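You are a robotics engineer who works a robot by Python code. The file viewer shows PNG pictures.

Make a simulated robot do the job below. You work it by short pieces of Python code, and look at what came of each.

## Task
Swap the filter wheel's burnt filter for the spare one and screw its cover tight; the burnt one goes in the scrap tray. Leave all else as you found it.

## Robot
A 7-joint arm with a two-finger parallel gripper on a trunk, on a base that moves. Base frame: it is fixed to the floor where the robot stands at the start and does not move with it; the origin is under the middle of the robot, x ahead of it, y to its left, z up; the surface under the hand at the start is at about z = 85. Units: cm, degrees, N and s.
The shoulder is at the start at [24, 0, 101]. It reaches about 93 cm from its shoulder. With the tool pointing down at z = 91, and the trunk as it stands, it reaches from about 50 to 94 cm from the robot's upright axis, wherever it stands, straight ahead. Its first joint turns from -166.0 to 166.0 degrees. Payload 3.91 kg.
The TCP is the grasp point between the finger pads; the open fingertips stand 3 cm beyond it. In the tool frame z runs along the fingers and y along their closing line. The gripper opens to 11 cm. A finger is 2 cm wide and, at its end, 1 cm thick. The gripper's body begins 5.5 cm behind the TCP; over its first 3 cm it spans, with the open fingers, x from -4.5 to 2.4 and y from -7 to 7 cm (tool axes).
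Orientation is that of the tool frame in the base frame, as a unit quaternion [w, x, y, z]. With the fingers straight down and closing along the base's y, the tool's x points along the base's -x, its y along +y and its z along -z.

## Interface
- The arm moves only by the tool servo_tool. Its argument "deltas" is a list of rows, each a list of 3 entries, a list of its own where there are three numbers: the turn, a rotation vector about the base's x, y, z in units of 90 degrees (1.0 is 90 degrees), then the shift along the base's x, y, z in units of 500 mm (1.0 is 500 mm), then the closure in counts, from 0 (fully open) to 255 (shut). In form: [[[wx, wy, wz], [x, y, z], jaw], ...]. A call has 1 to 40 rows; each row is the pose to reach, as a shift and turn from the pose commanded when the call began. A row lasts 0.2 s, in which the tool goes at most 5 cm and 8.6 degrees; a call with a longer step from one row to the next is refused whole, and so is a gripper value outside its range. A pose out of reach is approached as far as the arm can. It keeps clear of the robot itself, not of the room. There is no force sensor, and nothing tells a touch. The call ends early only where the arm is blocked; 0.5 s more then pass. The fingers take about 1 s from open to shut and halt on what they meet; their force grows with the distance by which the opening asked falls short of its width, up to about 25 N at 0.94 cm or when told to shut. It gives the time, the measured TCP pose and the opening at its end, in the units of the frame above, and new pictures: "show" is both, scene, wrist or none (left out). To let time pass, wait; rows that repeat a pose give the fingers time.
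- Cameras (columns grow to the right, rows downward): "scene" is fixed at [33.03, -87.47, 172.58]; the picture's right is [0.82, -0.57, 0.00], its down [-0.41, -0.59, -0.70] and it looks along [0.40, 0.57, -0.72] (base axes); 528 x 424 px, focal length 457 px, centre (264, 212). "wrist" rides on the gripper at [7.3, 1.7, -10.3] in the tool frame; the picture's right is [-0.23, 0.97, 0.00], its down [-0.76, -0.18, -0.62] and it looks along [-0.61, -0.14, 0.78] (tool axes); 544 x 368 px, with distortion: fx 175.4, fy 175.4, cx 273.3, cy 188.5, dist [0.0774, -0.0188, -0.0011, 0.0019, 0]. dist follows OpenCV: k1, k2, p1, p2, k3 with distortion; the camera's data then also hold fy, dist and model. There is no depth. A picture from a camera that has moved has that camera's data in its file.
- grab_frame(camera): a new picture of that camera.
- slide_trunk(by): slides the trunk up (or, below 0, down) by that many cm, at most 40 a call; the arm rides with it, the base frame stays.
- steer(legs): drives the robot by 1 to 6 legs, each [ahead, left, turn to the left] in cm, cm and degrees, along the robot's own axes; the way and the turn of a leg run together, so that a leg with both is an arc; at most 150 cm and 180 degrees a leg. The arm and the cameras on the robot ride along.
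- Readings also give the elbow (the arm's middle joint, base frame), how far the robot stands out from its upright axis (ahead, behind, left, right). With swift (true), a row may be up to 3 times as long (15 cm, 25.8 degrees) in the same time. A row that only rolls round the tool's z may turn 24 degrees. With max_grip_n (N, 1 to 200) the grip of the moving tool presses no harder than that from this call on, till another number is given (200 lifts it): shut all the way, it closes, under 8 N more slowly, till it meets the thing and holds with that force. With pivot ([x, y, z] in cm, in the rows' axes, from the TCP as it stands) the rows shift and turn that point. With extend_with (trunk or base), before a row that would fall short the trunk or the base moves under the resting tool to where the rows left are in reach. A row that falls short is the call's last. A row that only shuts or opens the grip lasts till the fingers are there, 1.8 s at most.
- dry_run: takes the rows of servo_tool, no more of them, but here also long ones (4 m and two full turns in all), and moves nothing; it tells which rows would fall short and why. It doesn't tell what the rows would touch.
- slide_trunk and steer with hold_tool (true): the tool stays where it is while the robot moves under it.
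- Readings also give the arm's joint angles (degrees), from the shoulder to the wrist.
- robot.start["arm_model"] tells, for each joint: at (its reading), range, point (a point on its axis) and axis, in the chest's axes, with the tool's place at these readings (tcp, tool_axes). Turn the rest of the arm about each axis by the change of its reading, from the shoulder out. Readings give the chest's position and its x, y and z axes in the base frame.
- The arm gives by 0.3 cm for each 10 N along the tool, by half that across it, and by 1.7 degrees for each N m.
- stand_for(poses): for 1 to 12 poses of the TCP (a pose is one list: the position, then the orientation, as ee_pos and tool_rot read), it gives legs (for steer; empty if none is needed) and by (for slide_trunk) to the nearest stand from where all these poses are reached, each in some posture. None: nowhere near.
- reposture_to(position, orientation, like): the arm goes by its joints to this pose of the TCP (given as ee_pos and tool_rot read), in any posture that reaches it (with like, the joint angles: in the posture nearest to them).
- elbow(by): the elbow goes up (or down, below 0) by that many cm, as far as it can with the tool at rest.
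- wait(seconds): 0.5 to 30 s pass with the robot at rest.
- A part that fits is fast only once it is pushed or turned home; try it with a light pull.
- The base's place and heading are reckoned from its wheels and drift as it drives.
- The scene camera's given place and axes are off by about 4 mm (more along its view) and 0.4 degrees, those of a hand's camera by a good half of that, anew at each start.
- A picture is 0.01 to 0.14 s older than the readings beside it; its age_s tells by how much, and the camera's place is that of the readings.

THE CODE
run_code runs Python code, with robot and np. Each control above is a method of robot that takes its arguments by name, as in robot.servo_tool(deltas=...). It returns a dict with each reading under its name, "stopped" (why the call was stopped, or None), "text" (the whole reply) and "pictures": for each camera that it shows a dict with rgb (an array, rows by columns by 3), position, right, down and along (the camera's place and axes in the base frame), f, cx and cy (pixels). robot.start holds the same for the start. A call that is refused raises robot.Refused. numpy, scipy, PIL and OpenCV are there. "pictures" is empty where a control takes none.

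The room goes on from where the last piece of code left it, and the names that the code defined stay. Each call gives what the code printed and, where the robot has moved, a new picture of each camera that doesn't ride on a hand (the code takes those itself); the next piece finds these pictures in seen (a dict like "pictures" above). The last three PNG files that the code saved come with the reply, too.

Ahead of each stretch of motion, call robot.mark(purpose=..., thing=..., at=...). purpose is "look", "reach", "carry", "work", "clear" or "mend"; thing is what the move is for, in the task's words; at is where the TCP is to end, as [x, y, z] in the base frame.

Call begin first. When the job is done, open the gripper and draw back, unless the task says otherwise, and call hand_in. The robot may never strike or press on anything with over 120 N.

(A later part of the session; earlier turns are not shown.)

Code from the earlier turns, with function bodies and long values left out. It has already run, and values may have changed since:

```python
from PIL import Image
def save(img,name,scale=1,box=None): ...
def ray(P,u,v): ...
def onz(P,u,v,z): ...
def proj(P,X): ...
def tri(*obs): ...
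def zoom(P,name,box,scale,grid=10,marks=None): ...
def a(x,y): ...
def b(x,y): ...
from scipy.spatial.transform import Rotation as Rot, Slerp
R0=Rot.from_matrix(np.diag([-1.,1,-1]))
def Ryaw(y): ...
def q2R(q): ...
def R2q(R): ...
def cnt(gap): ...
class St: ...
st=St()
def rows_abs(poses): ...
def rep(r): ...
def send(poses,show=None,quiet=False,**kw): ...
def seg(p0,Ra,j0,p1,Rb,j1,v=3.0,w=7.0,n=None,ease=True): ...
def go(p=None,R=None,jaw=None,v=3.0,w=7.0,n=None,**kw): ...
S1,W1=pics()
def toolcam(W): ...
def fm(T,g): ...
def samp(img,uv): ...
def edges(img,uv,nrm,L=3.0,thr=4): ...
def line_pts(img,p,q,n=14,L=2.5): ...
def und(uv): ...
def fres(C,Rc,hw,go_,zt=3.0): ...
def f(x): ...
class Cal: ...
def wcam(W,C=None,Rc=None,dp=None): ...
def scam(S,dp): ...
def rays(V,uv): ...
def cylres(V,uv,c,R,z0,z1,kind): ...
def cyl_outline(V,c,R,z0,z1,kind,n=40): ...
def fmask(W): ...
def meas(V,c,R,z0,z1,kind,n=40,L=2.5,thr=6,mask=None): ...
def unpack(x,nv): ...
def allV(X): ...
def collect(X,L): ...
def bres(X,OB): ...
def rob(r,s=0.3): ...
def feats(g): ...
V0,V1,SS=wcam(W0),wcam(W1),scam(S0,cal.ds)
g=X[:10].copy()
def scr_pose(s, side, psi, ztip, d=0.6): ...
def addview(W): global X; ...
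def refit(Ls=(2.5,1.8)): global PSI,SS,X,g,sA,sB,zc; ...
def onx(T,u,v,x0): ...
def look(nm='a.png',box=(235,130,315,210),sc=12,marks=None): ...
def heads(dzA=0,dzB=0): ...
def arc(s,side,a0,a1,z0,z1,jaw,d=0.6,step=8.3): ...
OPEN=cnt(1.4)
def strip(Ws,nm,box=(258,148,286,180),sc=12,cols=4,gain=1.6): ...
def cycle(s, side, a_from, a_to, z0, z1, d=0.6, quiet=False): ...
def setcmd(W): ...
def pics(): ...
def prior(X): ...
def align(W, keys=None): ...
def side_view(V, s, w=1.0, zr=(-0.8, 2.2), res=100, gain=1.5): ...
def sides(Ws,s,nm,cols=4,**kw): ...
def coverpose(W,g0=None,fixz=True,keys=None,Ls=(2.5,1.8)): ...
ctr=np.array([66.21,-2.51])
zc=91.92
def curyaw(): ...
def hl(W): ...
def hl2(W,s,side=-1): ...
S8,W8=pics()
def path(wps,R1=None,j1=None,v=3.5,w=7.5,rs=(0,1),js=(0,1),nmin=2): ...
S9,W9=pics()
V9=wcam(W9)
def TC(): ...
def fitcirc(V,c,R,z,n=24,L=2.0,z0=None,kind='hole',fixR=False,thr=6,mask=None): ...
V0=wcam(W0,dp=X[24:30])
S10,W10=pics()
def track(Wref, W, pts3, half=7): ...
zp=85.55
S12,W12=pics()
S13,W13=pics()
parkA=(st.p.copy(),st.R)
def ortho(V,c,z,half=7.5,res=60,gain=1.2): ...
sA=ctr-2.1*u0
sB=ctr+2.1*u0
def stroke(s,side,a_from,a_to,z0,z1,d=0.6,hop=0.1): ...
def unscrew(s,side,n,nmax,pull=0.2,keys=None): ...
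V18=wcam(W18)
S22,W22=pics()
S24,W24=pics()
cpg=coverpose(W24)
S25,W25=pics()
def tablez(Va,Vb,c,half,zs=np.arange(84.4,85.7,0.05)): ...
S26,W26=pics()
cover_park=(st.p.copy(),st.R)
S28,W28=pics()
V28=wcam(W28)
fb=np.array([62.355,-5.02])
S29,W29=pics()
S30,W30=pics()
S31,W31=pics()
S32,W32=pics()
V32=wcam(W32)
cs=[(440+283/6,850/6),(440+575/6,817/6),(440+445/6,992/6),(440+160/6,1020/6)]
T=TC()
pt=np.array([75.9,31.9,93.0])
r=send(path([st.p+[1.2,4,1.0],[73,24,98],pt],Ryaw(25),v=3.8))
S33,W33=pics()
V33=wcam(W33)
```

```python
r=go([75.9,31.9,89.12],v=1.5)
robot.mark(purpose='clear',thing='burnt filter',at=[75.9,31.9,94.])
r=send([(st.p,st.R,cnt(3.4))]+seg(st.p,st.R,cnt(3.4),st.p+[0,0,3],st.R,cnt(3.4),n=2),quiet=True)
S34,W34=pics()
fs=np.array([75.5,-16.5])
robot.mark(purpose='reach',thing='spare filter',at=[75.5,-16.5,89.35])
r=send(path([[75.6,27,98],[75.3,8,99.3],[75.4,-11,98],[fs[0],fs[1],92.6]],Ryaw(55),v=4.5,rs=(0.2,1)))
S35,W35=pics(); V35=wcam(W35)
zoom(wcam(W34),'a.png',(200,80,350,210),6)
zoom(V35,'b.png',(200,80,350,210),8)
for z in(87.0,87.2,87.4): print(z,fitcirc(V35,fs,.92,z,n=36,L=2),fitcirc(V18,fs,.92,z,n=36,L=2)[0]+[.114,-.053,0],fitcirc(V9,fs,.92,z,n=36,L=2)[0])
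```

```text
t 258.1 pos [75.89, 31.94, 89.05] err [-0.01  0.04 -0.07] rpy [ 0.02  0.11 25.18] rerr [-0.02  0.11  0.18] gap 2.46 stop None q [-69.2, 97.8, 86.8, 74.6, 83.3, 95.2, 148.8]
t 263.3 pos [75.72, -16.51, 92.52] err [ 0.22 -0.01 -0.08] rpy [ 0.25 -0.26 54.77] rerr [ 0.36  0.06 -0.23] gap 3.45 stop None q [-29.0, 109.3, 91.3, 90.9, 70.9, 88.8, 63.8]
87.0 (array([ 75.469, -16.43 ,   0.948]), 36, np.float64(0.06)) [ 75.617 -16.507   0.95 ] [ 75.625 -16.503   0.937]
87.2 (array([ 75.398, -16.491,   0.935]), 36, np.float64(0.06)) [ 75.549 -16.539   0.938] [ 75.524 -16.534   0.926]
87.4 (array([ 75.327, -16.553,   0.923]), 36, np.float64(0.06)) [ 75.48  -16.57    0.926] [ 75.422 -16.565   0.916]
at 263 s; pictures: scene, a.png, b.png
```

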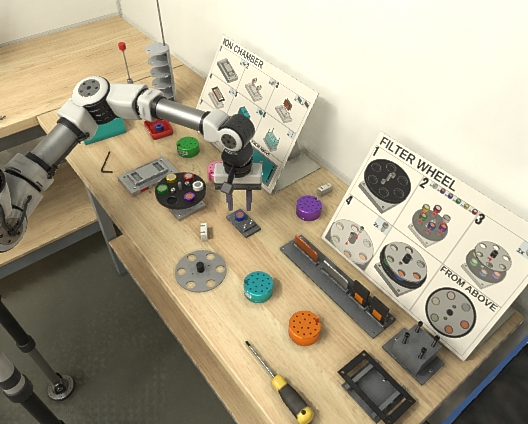

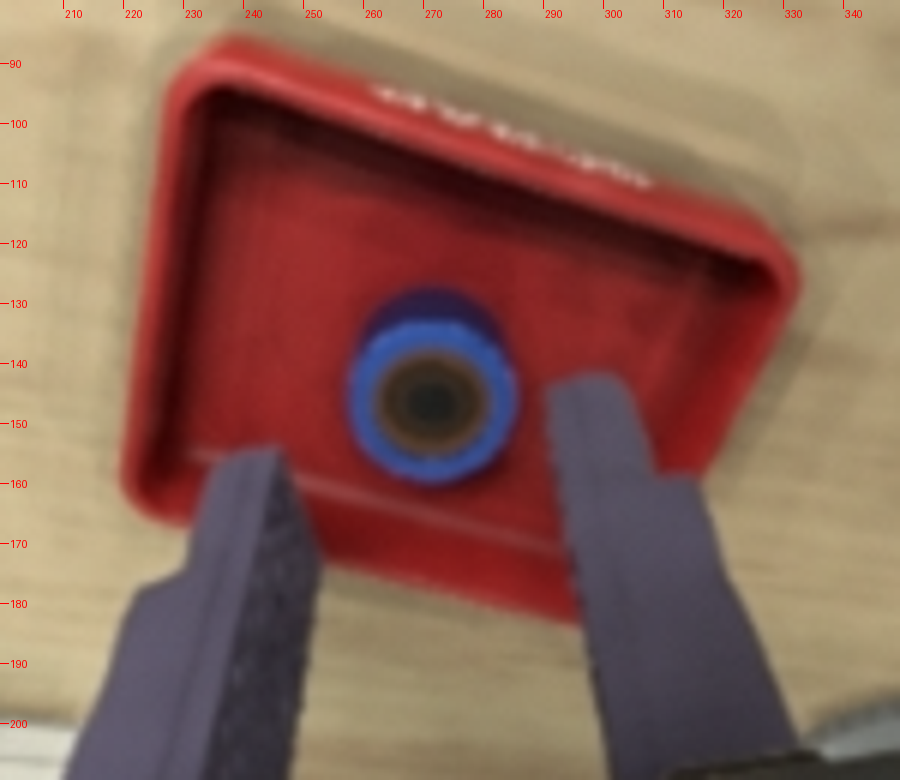

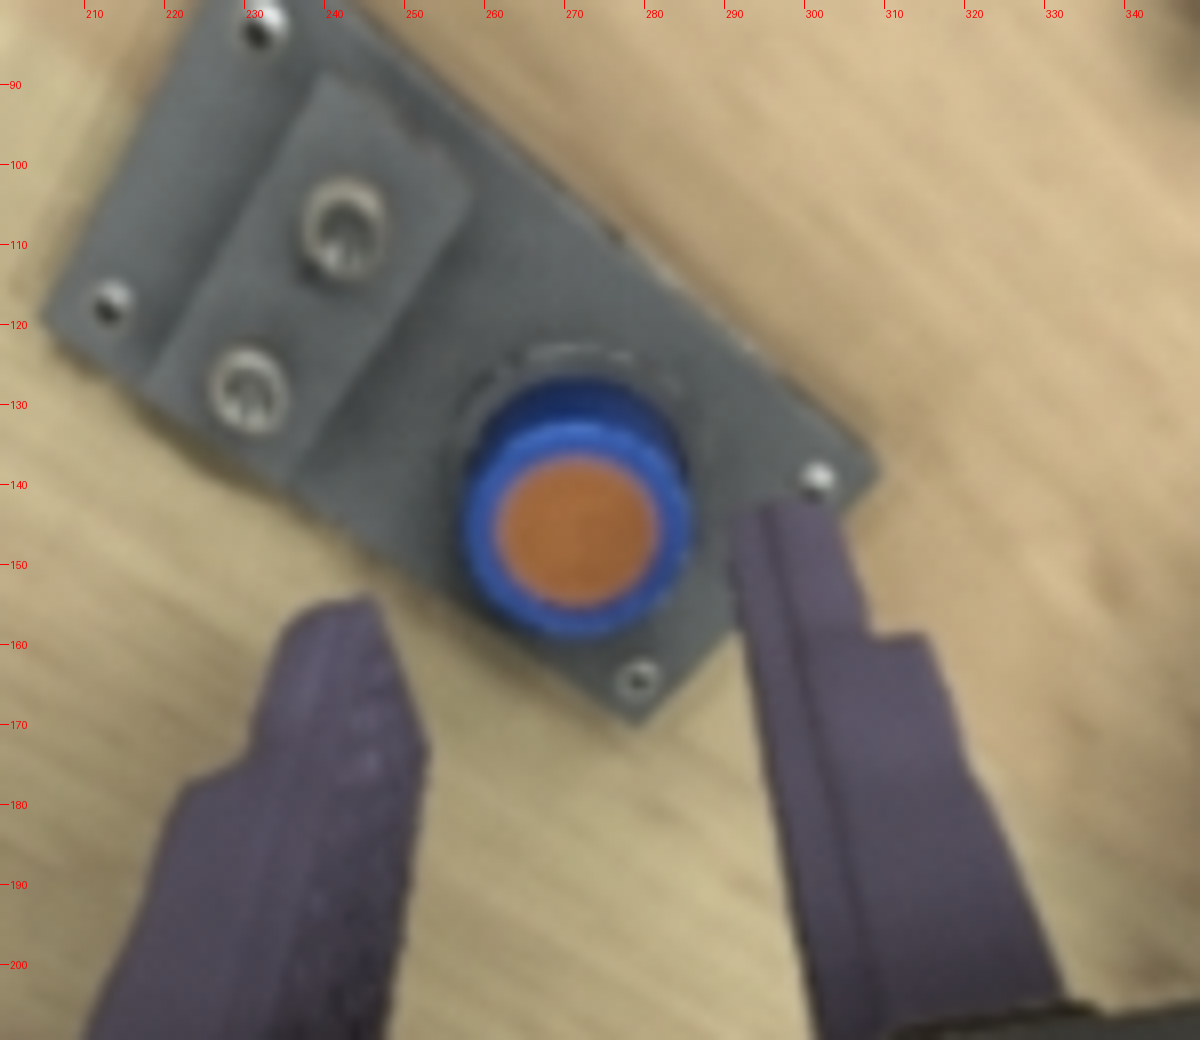

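```python
fs=np.array([75.38,-16.52])
r=go(np.r_[fs,89.45]-st.bias,v=1.4)
r=send([(st.p,st.R,255)])
S36,W36=pics()
def inhand(W,z=2.15,R=.927,c=(0,0)):
    # glass centre in a level frame hung on the tool (x ahead, y left at yaw 0)
    U=dict(W); U['ee']=np.zeros(3); U['q']=R2q(R0); V=wcam(U)
    best=None
    for zz in(-z-0.2,-z,-z+0.2): print('  ',round(zz,2),fitcirc(V,np.array(c,float),R,zz,n=36,L=2))
print('old'); inhand(W32); print('new'); inhand(W36)
robot.mark(purpose='carry',thing='spare filter',at=[float(fb[0]),float(fb[1]),93.55])
if 2.3<r['finger_gap']<2.6:
    up=seg(st.p,st.R,255,st.p+[0,0,1.2],st.R,255,n=2,ease=False); p0=st.p.copy(); st.p=up[-1][0]
    rest=path([[73.5,-15.2,95],[65,-8,98],[62.6,-5.2,97.4],np.r_[fb,96.3]],Ryaw(30),rs=(0.05,0.85)); st.p=p0
    r=send(up+rest)
    S37,W37=pics(); V37=wcam(W37); inhand(W37)
    zoom(V37,'a.png',(230,105,320,200),10,marks=cyl_outline(V37,fb,1.33,90.3,90.3,'out',20)[0])
```

```text
t 264.5 pos [75.49, -16.62, 89.48] err [ 0.11 -0.1  -0.01] rpy [ 0.25 -0.26 55.18] rerr [0.36 0.06 0.18] gap 3.45 stop None q [-29.1, 107.2, 93.4, 92.8, 73.0, 86.2, 62.3]
t 265.3 pos [75.49, -16.62, 89.45] err [ 0.11 -0.1  -0.04] rpy [ 0.2  -0.11 55.03] rerr [0.2  0.11 0.03] gap 2.43 stop None q [-29.1, 107.2, 93.4, 92.8, 73.1, 86.2, 62.3]
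old
   -2.35 (array([ 0.16 , -0.023,  0.938]), 28, np.float64(0.08))
   -2.15 (array([0.044, 0.007, 0.922]), 28, np.float64(0.08))
   -1.95 (array([-0.073,  0.036,  0.907]), 29, np.float64(0.07))
new
   -2.35 (array([ 0.167, -0.017,  0.936]), 29, np.float64(0.09))
   -2.15 (array([0.05 , 0.012, 0.92 ]), 29, np.float64(0.09))
   -1.95 (array([-0.067,  0.042,  0.905]), 29, np.float64(0.09))
t 268.1 pos [62.42, -5.05, 96.24] err [ 0.07 -0.03 -0.06] rpy [ 0.    0.   29.66] rerr [ 0.    0.   -0.34] gap 2.43 stop None q [-56.4, 105.6, 73.2, 120.8, 67.9, 95.8, 82.4]
   -2.35 (array([ 0.169, -0.021,  0.934]), 29, np.float64(0.1))
   -2.15 (array([0.053, 0.009, 0.919]), 29, np.float64(0.1))
   -1.95 (array([-0.064,  0.039,  0.904]), 29, np.float64(0.1))
at 268 s; pictures: scene, a.png
```

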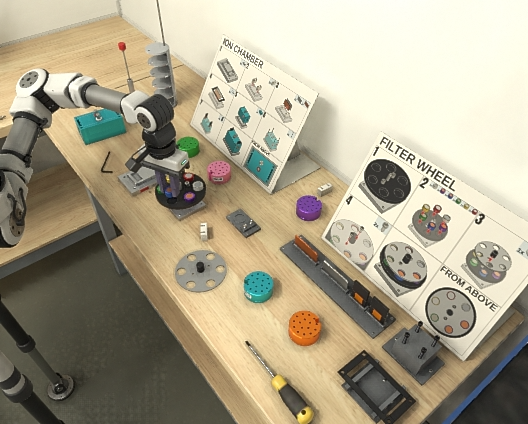

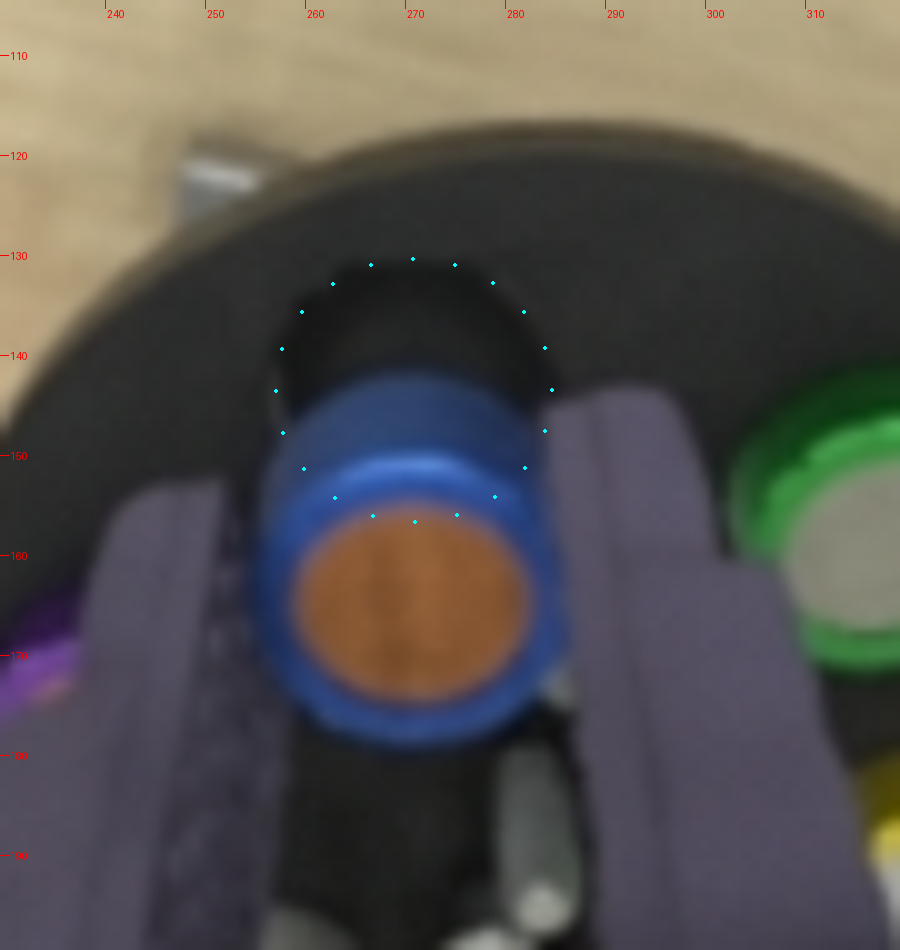

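```python
fg=ctr+4.616*np.array([np.cos(np.radians(153.15)),np.sin(np.radians(153.15))])
def wheelpos(W,zd=90.3):
    V=wcam(W); m=fmask(W)
    a_=fitcirc(V,fg,.93,91.4,n=48,L=2,mask=m,fixR=True)[0]
    b_=fitcirc(V,ctr,6.75,zd,z0=zd-0.8,kind='out',n=120,L=2,mask=m,thr=15)[0]
    return a_[:2],b_
r=go(np.r_[fb,94.39],v=0.9)
S38,W38=pics()
for W in(W30,W31,W38): print(wheelpos(W))
WP=[(np.r_[fg+[-0.6,0.5],91.4],0.8),(onz(wcam(W31),251.5,130,86.2),0.9),(np.r_[ctr+6.75*np.array([np.cos(np.radians(235)),np.sin(np.radians(235))]),90],0.7),(np.r_[ctr+6.75*np.array([np.cos(np.radians(170)),np.sin(np.radians(170))]),90],0.7)]
d=track(W30,W38,WP); print(d,track(W30,W31,WP))
strip([W31,W38],'a.png',box=(215,105,345,215),sc=5,gain=1.3,cols=2)
```

```text
t 269.1 pos [62.29, -5.1, 94.43] err [-0.06 -0.08  0.04] rpy [ 0.    0.   29.66] rerr [ 0.    0.   -0.34] gap 2.43 stop None q [-56.5, 104.4, 75.3, 122.1, 70.0, 94.4, 81.9]
(array([62.051, -0.434]), array([66.235, -2.453,  6.745]))
(array([62.115, -0.344]), array([66.317, -2.4  ,  6.774]))
(array([62.047, -0.458]), array([66.236, -2.479,  6.738]))
[ 0.004  0.046 -0.044] [-0.014 -0.011 -0.137]
at 269 s; pictures: scene, a.png
```

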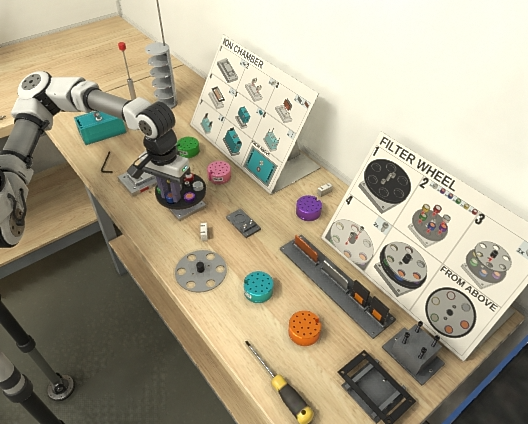

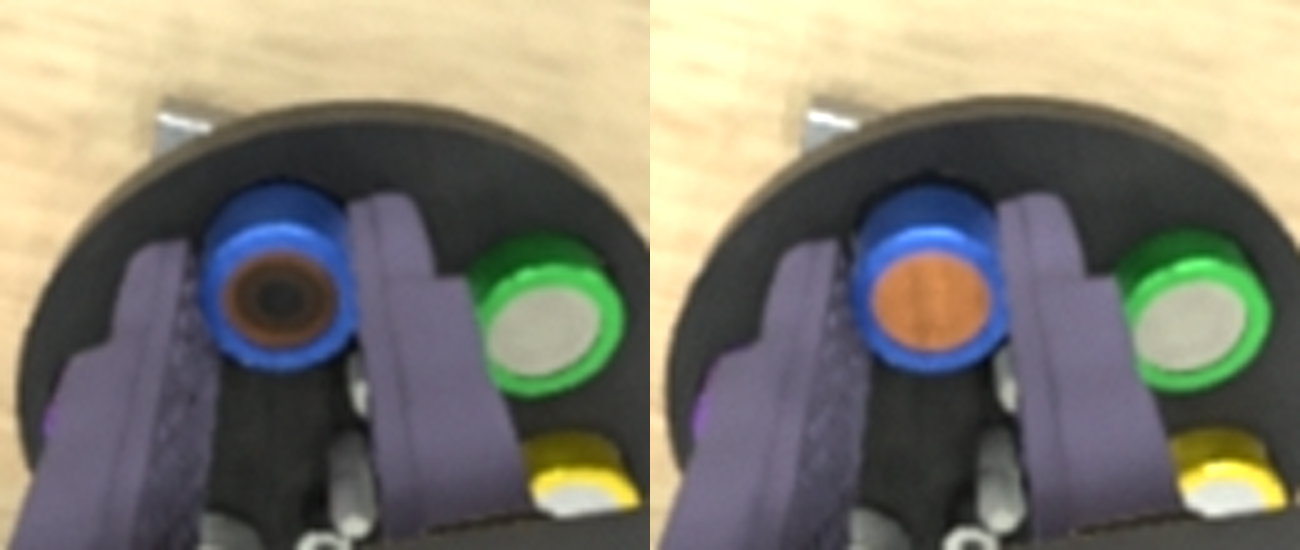

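```python
r=send(seg(st.p,st.R,255,st.p+[0,-0.035,-0.2],st.R,255,n=1)+seg(st.p+[0,-0.035,-0.2],st.R,255,st.p+[0,-0.035,-1.05],st.R,255,n=4))
S39,W39=pics(); d=track(W30,W39,WP); print('hand vs old seated pose',(W39['ee']+d-W30['ee']).round(3),'lag',d)
inhand(W39)
strip([W30,W39],'a.png',box=(215,105,345,215),sc=5,gain=1.3,cols=2)
```

```text
t 270.3 pos [62.26, -5.06, 93.52] err [-0.09 -0.    0.18] rpy [ 0.11 -0.03 29.8 ] rerr [ 0.11  0.03 -0.2 ] gap 2.43 stop None q [-56.2, 103.9, 76.3, 122.5, 70.9, 93.9, 81.6]
hand vs old seated pose [-0.02  -0.037  0.008] lag [-0.02  -0.002  0.258]
   -2.35 (array([ 0.168, -0.017,  0.934]), 29, np.float64(0.07))
   -2.15 (array([0.052, 0.013, 0.919]), 29, np.float64(0.07))
   -1.95 (array([-0.065,  0.043,  0.904]), 29, np.float64(0.07))
at 270 s; pictures: scene, a.png
```

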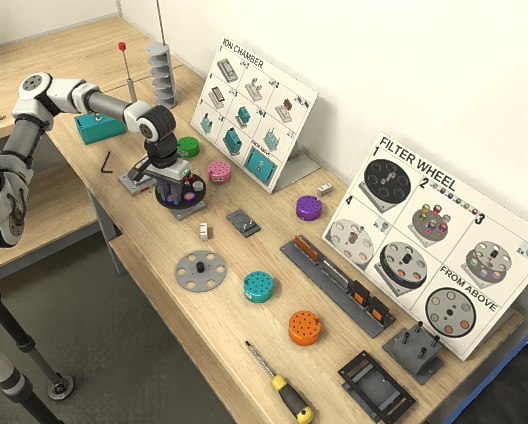

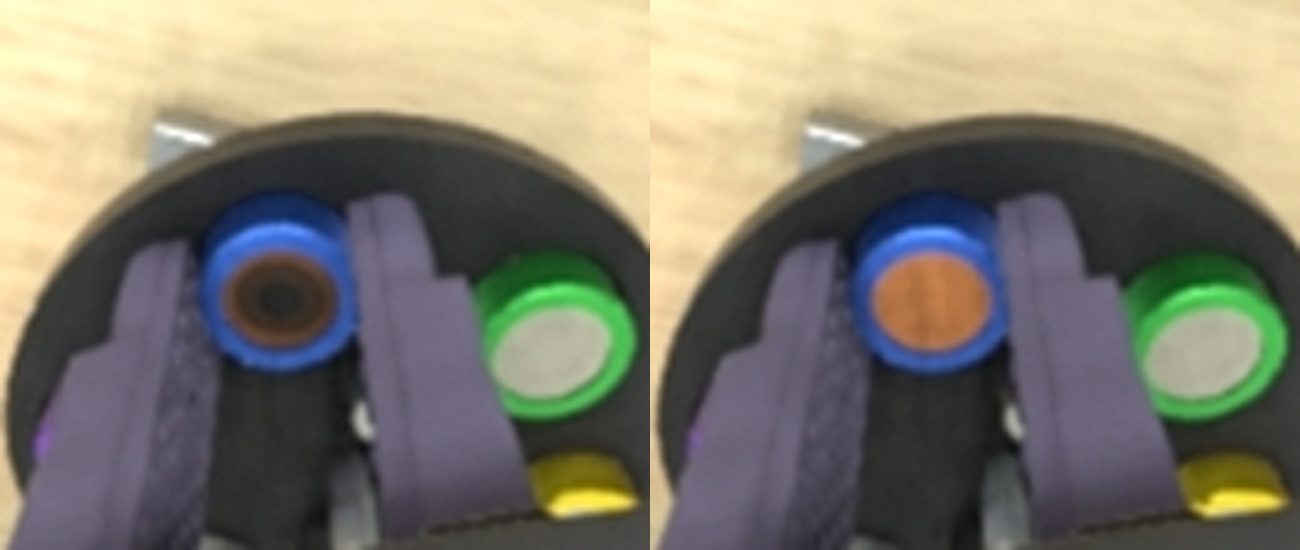

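```python
robot.mark(purpose='clear',thing='spare filter',at=[float(fb[0]),float(fb[1]),97.8])
p1=st.p+[0,0,0.22]
r=send([(p1,st.R,255),(p1,st.R,cnt(3.4))]+seg(p1,st.R,cnt(3.4),[fb[0],fb[1],97.8],st.R,cnt(3.4),n=3),quiet=True)
S40,W40=pics(); V40=wcam(W40)
for V in(V28,V40):
    print('glass',fitcirc(V,fb,.92,91.4,n=36,L=1.6),'green',fitcirc(V,fg,.92,91.4,n=36,L=1.6,fixR=True)[0],'A',fitcirc(V,sA,.57,91.55,L=1.6)[0],'B',fitcirc(V,sB,.57,91.55,L=1.6)[0])
strip([W28,W40],'a.png',box=(220,105,345,220),sc=5,gain=1.3,cols=2)
pc=cover_park[0]+[0,0,0.22]
robot.mark(purpose='reach',thing="the cover's knob",at=list(map(float,pc)))
r=send(path([[61,-12,97.3],[59.1,-24,93],pc+[0,0,1.8],pc],Ryaw(0),cnt(2.8),rs=(0,0.7),js=(0,0.6)))
S41,W41=pics(); gg=g.copy(); gg[:3]=pc+[0,0,-3.28]; cp=coverpose(W41,gg); print(cp)
```

```text
glass (array([62.401, -4.987,  0.914]), 35, np.float64(0.05)) green [62.064 -0.363  0.92 ] A [64.051 -2.607  0.572] B [68.252 -2.374  0.582]
glass (array([62.435, -4.982,  0.934]), 36, np.float64(0.03)) green [62.096 -0.341  0.92 ] A [64.088 -2.56   0.576] B [68.315 -2.315  0.573]
t 274.6 pos [58.98, -25.02, 88.43] err [-0.02 -0.02 -0.14] rpy [ 0.23 -0.11  0.11] rerr [ 0.23 -0.11  0.11] gap 2.85 stop None q [-23.9, 102.6, 85.6, 116.8, 76.8, 88.4, 86.9]
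[ 59.052 -25.025  85.377  -0.181]
at 275 s; pictures: scene, a.png
```

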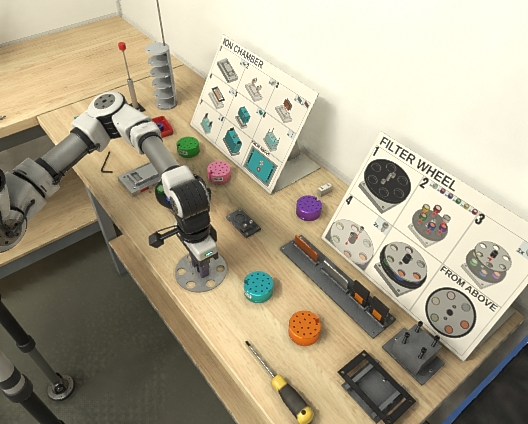

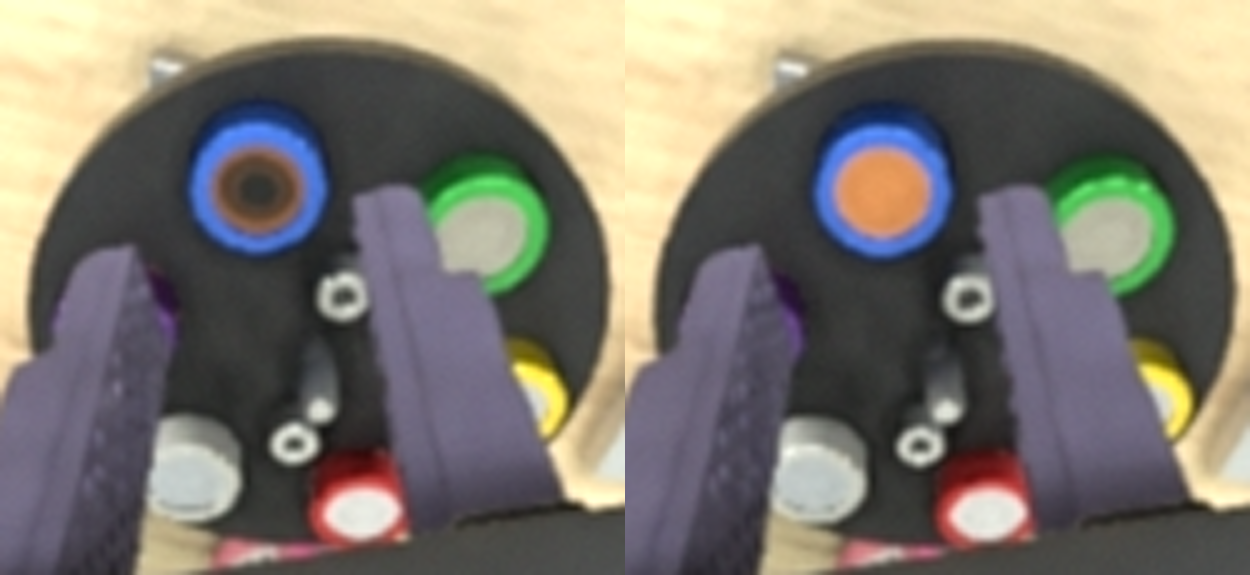

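```python
p1=st.p+[0.04,-0.02,0.04]
r=send([(p1,st.R,st.jaw),(p1,st.R,255)]); S42,W42=pics(); cp=coverpose(W42,gg); off=cp[:3]-W42['ee']; print(cp,off)
yawc=3.25-cp[3]
tgt=np.r_[ctr-Rot.from_euler('z',yawc,degrees=True).apply([off[0],off[1],0])[:2],zc-off[2]]-st.bias; print(tgt,yawc)
robot.mark(purpose='carry',thing='cover',at=list(map(float,tgt)))
r=send(path([[59.1,-24.6,93],[60.5,-19,97.6],[65.5,-4.5,98.2],tgt+[0,0,1.75]],Ryaw(yawc),v=3.2))
S43,W43=pics(); V43=wcam(W43); gg=g.copy(); gg[:3]=[*ctr,zc+1.75]; gg[7]=np.radians(33.25); print(coverpose(W43,gg))
def discpos(W):
    V=wcam(W); m=np.zeros((368,544),np.uint8); m[112:]=1
    return fitcirc(V,ctr,6.75,90.3,z0=89.5,kind='out',n=160,L=2.5,mask=m,thr=15,fixR=True)
for W in(W1,W24,W25,W43): print(discpos(W))
BG=[(onz(wcam(W25),376,125,85.9),0.7),(np.array([65.8,-13,87]),0.9),(np.r_[ctr+6.75*np.array([np.cos(np.radians(215)),np.sin(np.radians(215))]),90],0.45),(np.r_[ctr+6.75*np.array([np.cos(np.radians(165)),np.sin(np.radians(165))]),90],0.45),(onz(wcam(W25),348,60,85),1.0)]
print(track(W24,W25,BG),track(W24,W43,BG))
zoom(V43,'a.png',(150,30,400,230),5,marks=proj(V43,np.array([p for p,_ in BG])))
```

```text
t 275.5 pos [58.96, -25.11, 88.65] err [-0.08 -0.09  0.04] rpy [ 0.23 -0.11  0.11] rerr [ 0.23 -0.11  0.11] gap 1.74 stop None q [-23.9, 102.6, 85.5, 116.7, 76.8, 88.5, 87.0]
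[ 59.05  -25.036  85.335  -0.186] [ 0.01  -0.016 -3.235]
[66.19905904 -2.4946281  95.195     ] 3.436
t 278.5 pos [66.23, -2.53, 96.91] err [ 0.03 -0.04 -0.04] rpy [-0.   -0.11  3.55] rerr [ 0.   -0.11  0.12] gap 1.74 stop None q [-56.1, 104.7, 73.8, 113.6, 70.1, 98.4, 115.4]
[66.197 -2.501 93.689  3.301]
(array([66.326, -2.544,  6.75 ]), 60, np.float64(0.09))
(array([66.274, -2.5  ,  6.75 ]), 68, np.float64(0.14))
(array([66.264, -2.5  ,  6.75 ]), 70, np.float64(0.06))
(array([66.22 , -2.502,  6.75 ]), 72, np.float64(0.06))
[0.022 0.042 0.101] [0.052 0.027 0.086]
at 279 s; pictures: scene, a.png
```

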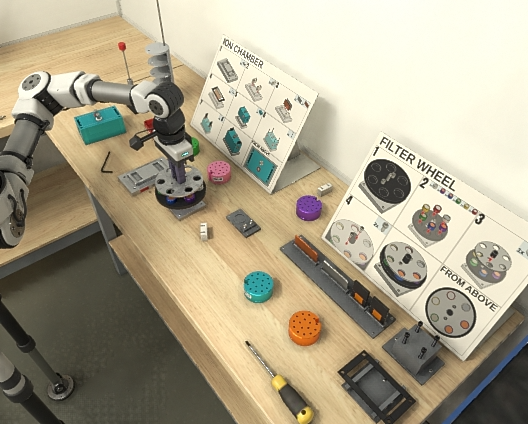

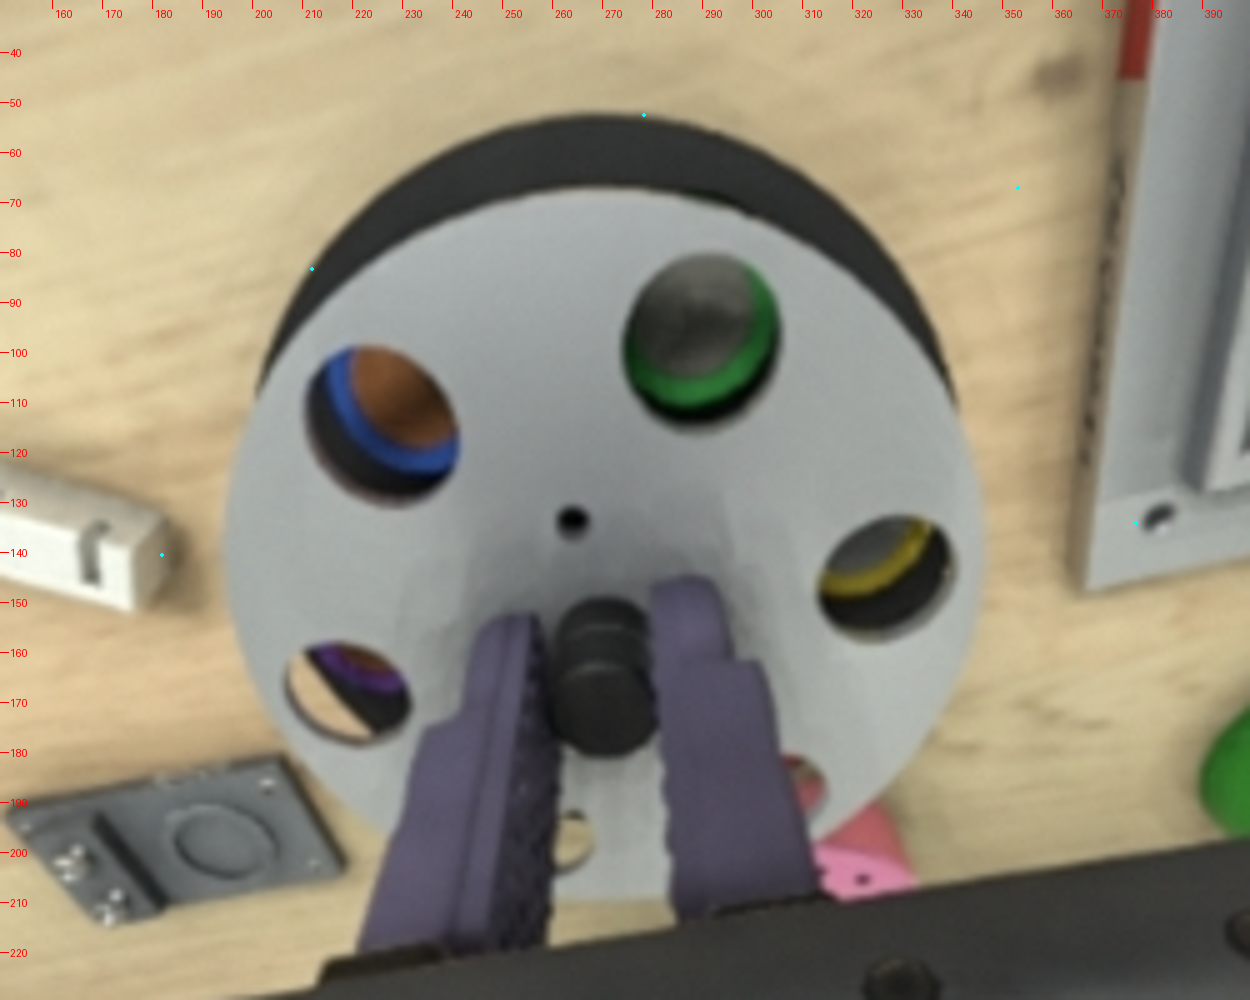

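```python
r=go(st.p+[0,0.0,-1.0],v=0.5)
S44,W44=pics(); print(track(W24,W44,BG))
if abs(r['ee_pos'][2]-st.p[2])<0.2:
    r=go(st.p+[0,0,-0.9],v=0.4)
    S45,W45=pics(); d=track(W24,W45,BG); gg[2]=zc; cp=coverpose(W45,gg); print(d,cp,'cover top in the old frame',cp[2]+d[2],'was',cpg[2])
    zoom(wcam(W45),'a.png',(190,50,360,220),7)
```

```text
t 279.6 pos [66.25, -2.5, 95.84] err [ 0.05 -0.01 -0.11] rpy [ 0.11 -0.12  3.55] rerr [ 0.12 -0.11  0.12] gap 1.74 stop None q [-56.2, 103.9, 74.8, 114.3, 71.2, 97.7, 115.2]
[0.066 0.023 0.036]
t 280.7 pos [66.2, -2.56, 95.1] err [ 0.   -0.07  0.05] rpy [-0.   -0.11  3.55] rerr [ 0.   -0.11  0.12] gap 1.74 stop None q [-56.2, 103.4, 75.5, 114.8, 71.9, 97.1, 115.0]
[0.051 0.005 0.155] [66.197 -2.498 91.789  3.306] cover top in the old frame 91.944 was 91.979
at 281 s; pictures: scene, a.png
```

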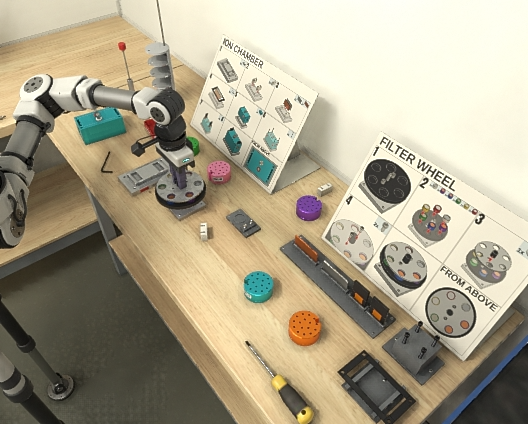

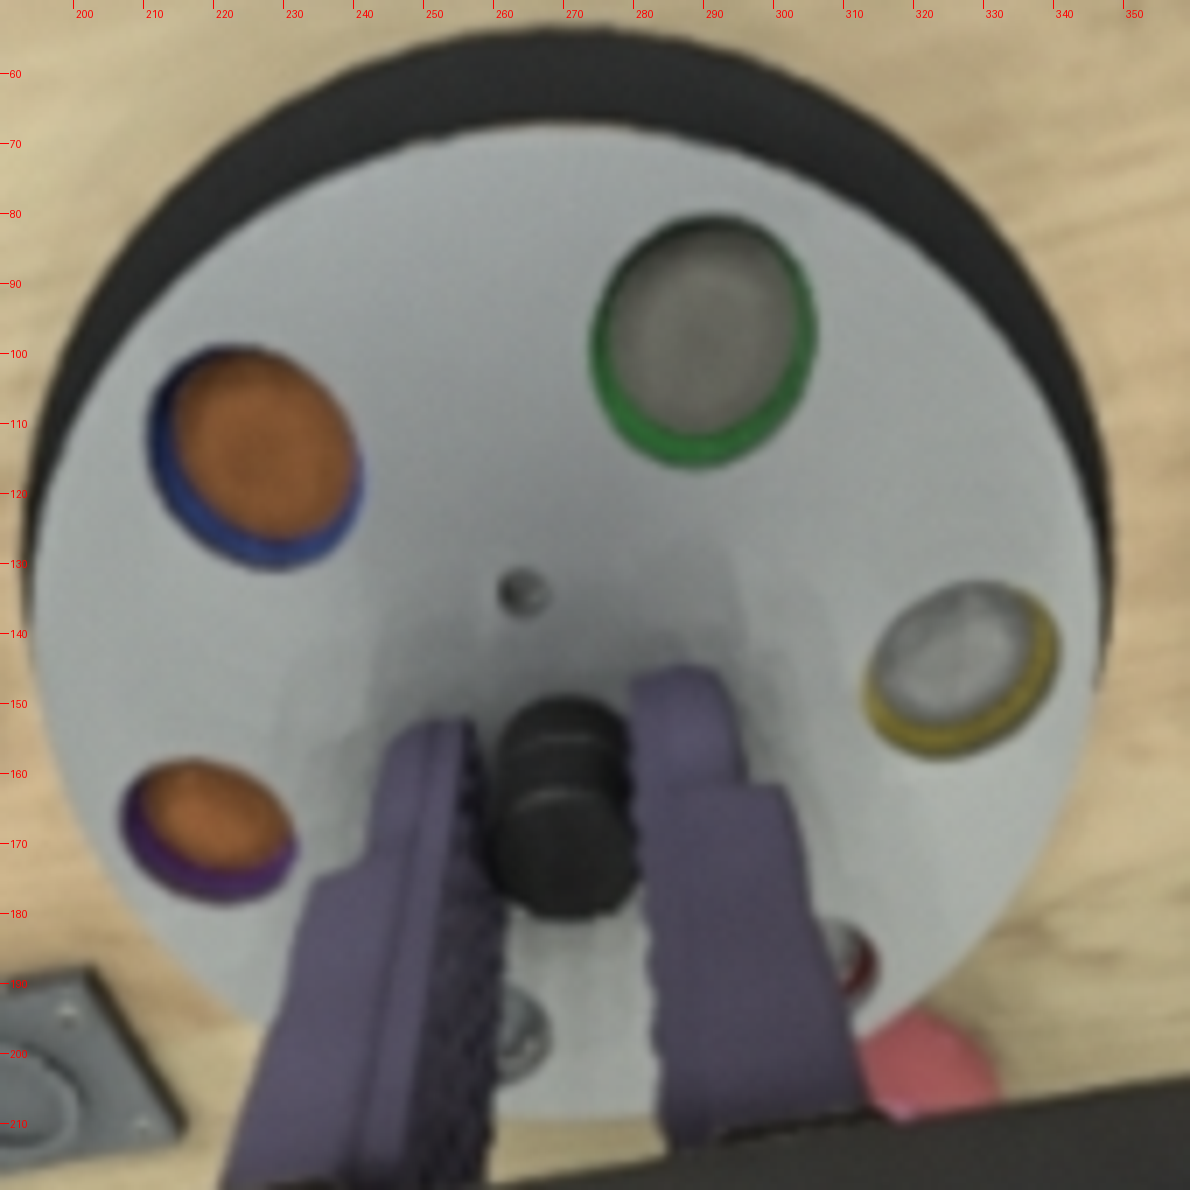

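```python
robot.mark(purpose='clear',thing='cover',at=list(map(float,st.p+[0,0,3.2])))
p1=st.p+[0,0,0.1]
r=send([(p1,st.R,255),(p1,st.R,cnt(2.8))]+seg(p1,st.R,cnt(2.8),p1+[0,0,3.0],st.R,cnt(2.8),n=3),quiet=True)
S46,W46=pics(); g[:3]=[*ctr,zc]; g[7]=np.radians(33.25); print(coverpose(W46),discpos(W46)); V46=wcam(W46)
print('holes',fitcirc(V46,sA,.28,zc,L=1.5),fitcirc(V46,sB,.28,zc,L=1.5))
# holder views in the frame of W9
PL=[(np.r_[onz(V9,331.3,119.2,zp)],.4),(np.r_[onz(V9,331.3,150.5,zp)],.4),(np.r_[onz(V9,256.5,135.8,zp)],.35)]
print([p.round(2) for p,_ in PL])
V35=wcam(W35); V22=wcam(W22)
for z in(87.1,87.3,87.5):
    print(z,'A',fitcirc(V35,[74.55,-20.4],.425,z,L=1.5)[0],fitcirc(V22,[74.6,-20.35],.425,z,L=1.5)[0],fitcirc(V18,[74.6,-20.35],.425,z,L=1.5)[0],'B',fitcirc(V35,[76.55,-20.3],.425,z,L=1.5)[0],fitcirc(V22,[76.6,-20.25],.425,z,L=1.5)[0])
print('glass',fitcirc(V35,fs,.92,87.3,n=36)[0],fitcirc(V22,fs,.92,87.3,n=36)[0],fitcirc(V18,fs,.92,87.3,n=36)[0],fitcirc(V9,fs,.92,87.3,n=36)[0])
Image.fromarray(np.hstack([ortho(V,[75.6,-20.35],87.3,half=2,res=100,gain=1.3) for V in(V35,V22,V18)])).save('a.png')
zoom(V46,'b.png',(245,115,300,190),12,grid=5)
```

```text
[66.257 -2.552 91.898  3.325] (array([66.284, -2.546,  6.75 ]), 73, np.float64(0.05))
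holes (array([64.149, -2.667,  0.28 ]), 24, np.float64(0.07)) (array([68.386, -2.431,  0.221]), 23, np.float64(0.15))
[array([ 73.62, -14.2 ,  85.55]), array([ 77.14, -14.02,  85.55]), array([ 74.  , -22.1 ,  85.55])]
87.1 A [ 74.538 -20.39    0.444] [ 74.611 -20.29    0.4  ] [ 74.441 -20.337   0.498] B [ 76.581 -20.223   0.435] [ 76.647 -20.286   0.443]
87.3 A [ 74.479 -20.401   0.438] [ 74.542 -20.286   0.406] [ 74.55  -20.336   0.311] B [ 76.496 -20.235   0.429] [ 76.557 -20.267   0.437]
87.5 A [ 74.528 -20.403   0.352] [ 74.593 -20.321   0.356] [ 74.537 -20.357   0.348] B [ 76.505 -20.284   0.338] [ 76.561 -20.232   0.333]
glass [ 75.362 -16.522   0.929] [ 75.458 -16.516   0.934] [ 75.401 -16.501   0.932] [ 75.473 -16.55    0.921]
at 283 s; pictures: scene, a.png, b.png
```

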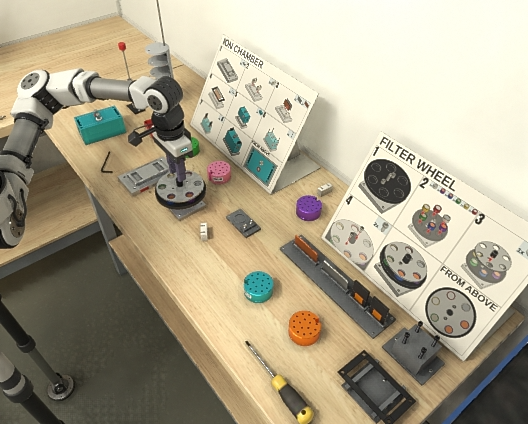

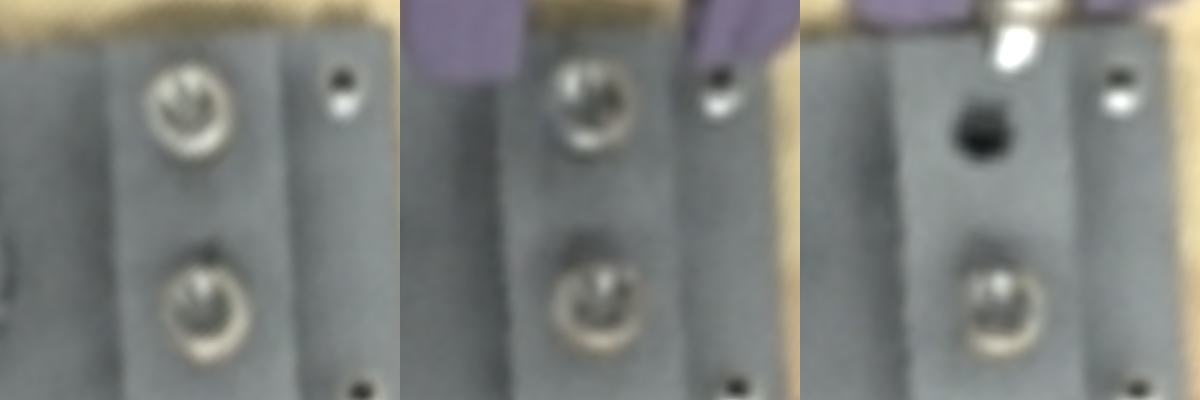

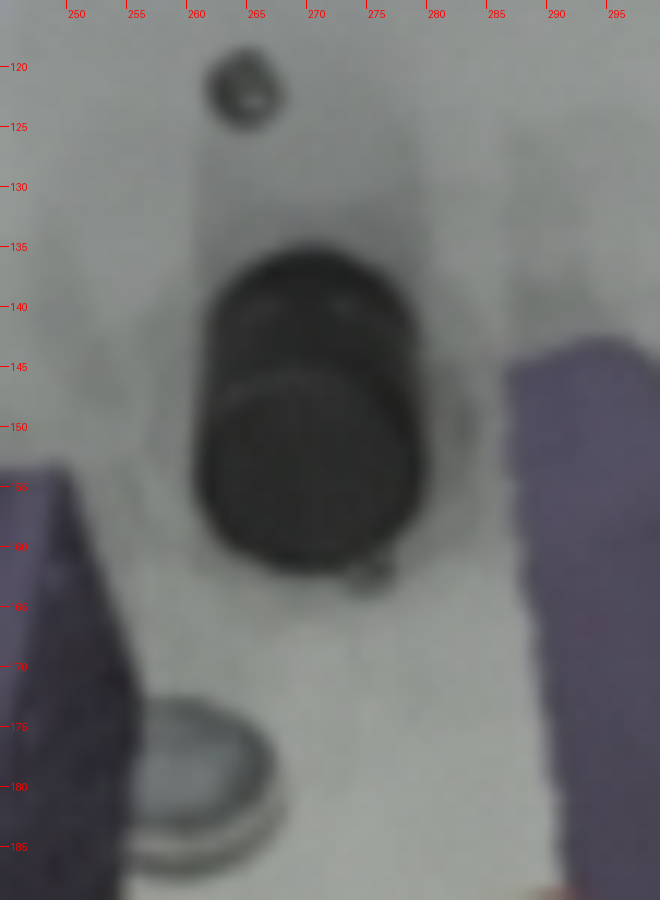

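```python
PSI=3.2
pa=np.r_[parkA[0][:2],89.88]
robot.mark(purpose='reach',thing='near cover screw',at=list(map(float,pa)))
r=send(path([[68.5,-8,98.3],[73.6,-19.5,94],pa+[0,0,1.5]],parkA[1],OPEN,js=(0.1,0.7)))
S47,W47=pics(); d=track(W9,W47,PL[:2]+[(onz(V9,305,119,85.5),.6)]); print(d); d0=track(W9,W13,PL[:2]+[(onz(V9,305,119,85.5),.6)]); print('when parked',d0)
V47=wcam(W47); print(fitcirc(V47,[74.6,-20.35],.425,87.2,L=1.5))
Image.fromarray(ortho(V47,[74.64,-20.34],87.2,half=1.5,res=200,gain=1.3)).save('a.png')
```

```text
t 284.8 pos [74.09, -20.28, 91.32] err [ 0.05  0.1  -0.06] rpy [ 0.11 -0.    4.24] rerr [0.11 0.   0.24] gap 1.41 stop None q [-24.7, 103.4, 87.2, 91.7, 76.6, 92.5, 108.2]
[ 0.113 -0.073 -0.111]
when parked [ 0.07  -0.053  0.096]
(array([ 74.545, -20.369,   0.429]), 14, np.float64(0.07))
at 285 s; pictures: scene, a.png
```

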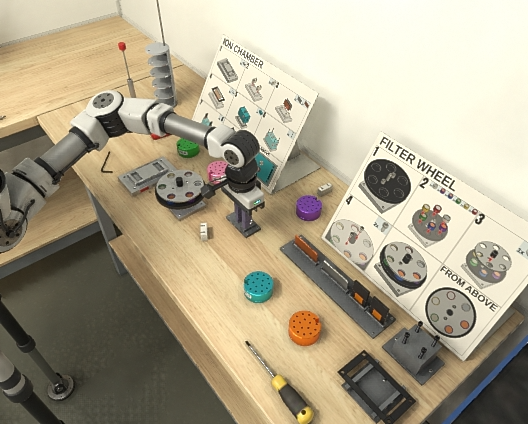

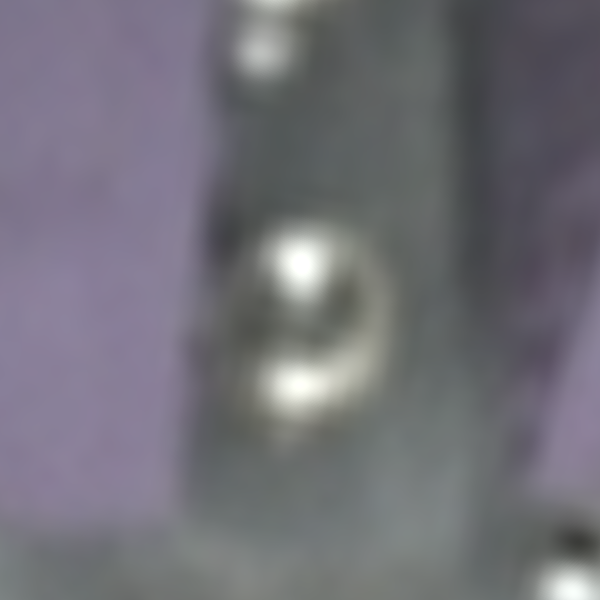

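```python
pa=np.r_[parkA[0][:2]+[-0.04,0.02],89.88]
r=send(seg(st.p,st.R,OPEN,pa,st.R,OPEN,n=3)+[(pa,st.R,255)])
S48,W48=pics(); print(track(W13,W48,PL[:2]+[(onz(V9,305,119,85.5),.6)])+W48['ee']-W13['ee'])
p,R=scr_pose(sA,-1,PSI+45,zc+1.75)
robot.mark(purpose='carry',thing='near cover screw',at=list(map(float,p-[0,0,1.4])))
if 0.7<r['finger_gap']<0.9:
    r=go(st.p+[0,0,2.6],v=1.2)
    S49,W49=pics()
    strip([W9,W10,W12,W48,W49],'a.png',box=(262,148,280,178),sc=14,gain=1.3,cols=5)
```

```text
t 286.4 pos [74.0, -20.34, 89.83] err [ 0.    0.02 -0.05] rpy [0.   0.   4.24] rerr [0.   0.   0.24] gap 0.77 stop None q [-24.9, 102.4, 88.2, 92.6, 77.6, 91.3, 107.8]
[-0.017  0.014 -0.103]
t 287.5 pos [74.11, -20.36, 92.51] err [0.11 0.   0.03] rpy [0.   0.11 4.01] rerr [-0.    0.11  0.01] gap 0.77 stop None q [-24.8, 104.2, 86.3, 91.4, 75.7, 93.3, 108.4]
at 288 s; pictures: scene, a.png
```

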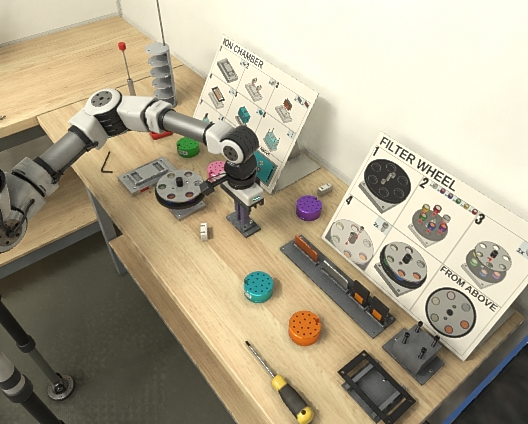

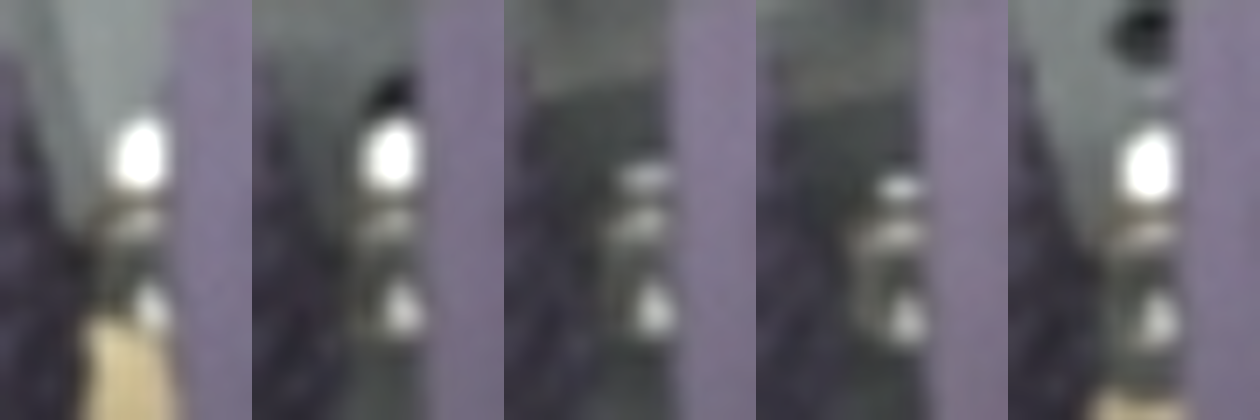

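```python
dA=0.585
p,R=scr_pose(sA,-1,PSI+45,zc+1.55,d=dA); p=p-st.bias
r=send(path([[72.5,-18,96.5],[65.5,-7,98.8],p+[0,-0.05,1.9],p],R,rs=(0,0.8),v=3.2))
S50,W50=pics(); cp=coverpose(W50); print(cp)
def post(cp,side): return cp[:2]+side*2.1*np.array([np.cos(np.radians(cp[3])),np.sin(np.radians(cp[3]))])
print('hole seen',post(cp,-1),'screw',sA)
V50=wcam(W50); zoom(V50,'a.png',(255,140,290,180),22,grid=5,marks=cyl_outline(V50,post(cp,-1),.28,cp[2],cp[2],'out',14)[0])
strip([W8,W50],'b.png',box=(258,143,286,178),sc=18,gain=1.5,cols=2)
```

```text
t 290.1 pos [63.66, -3.11, 96.51] err [-0.06 -0.05  0.  ] rpy [-0.05 -0.1  48.01] rerr [ 0.05 -0.1  -0.19] gap 0.77 stop None q [-59.4, 110.0, 75.7, 118.6, 65.9, 92.4, 69.8]
[66.269 -2.488 91.869  3.693]
hole seen [64.17336066 -2.62326182] screw [64.1131729  -2.62539538]
at 290 s; pictures: scene, a.png, b.png
```

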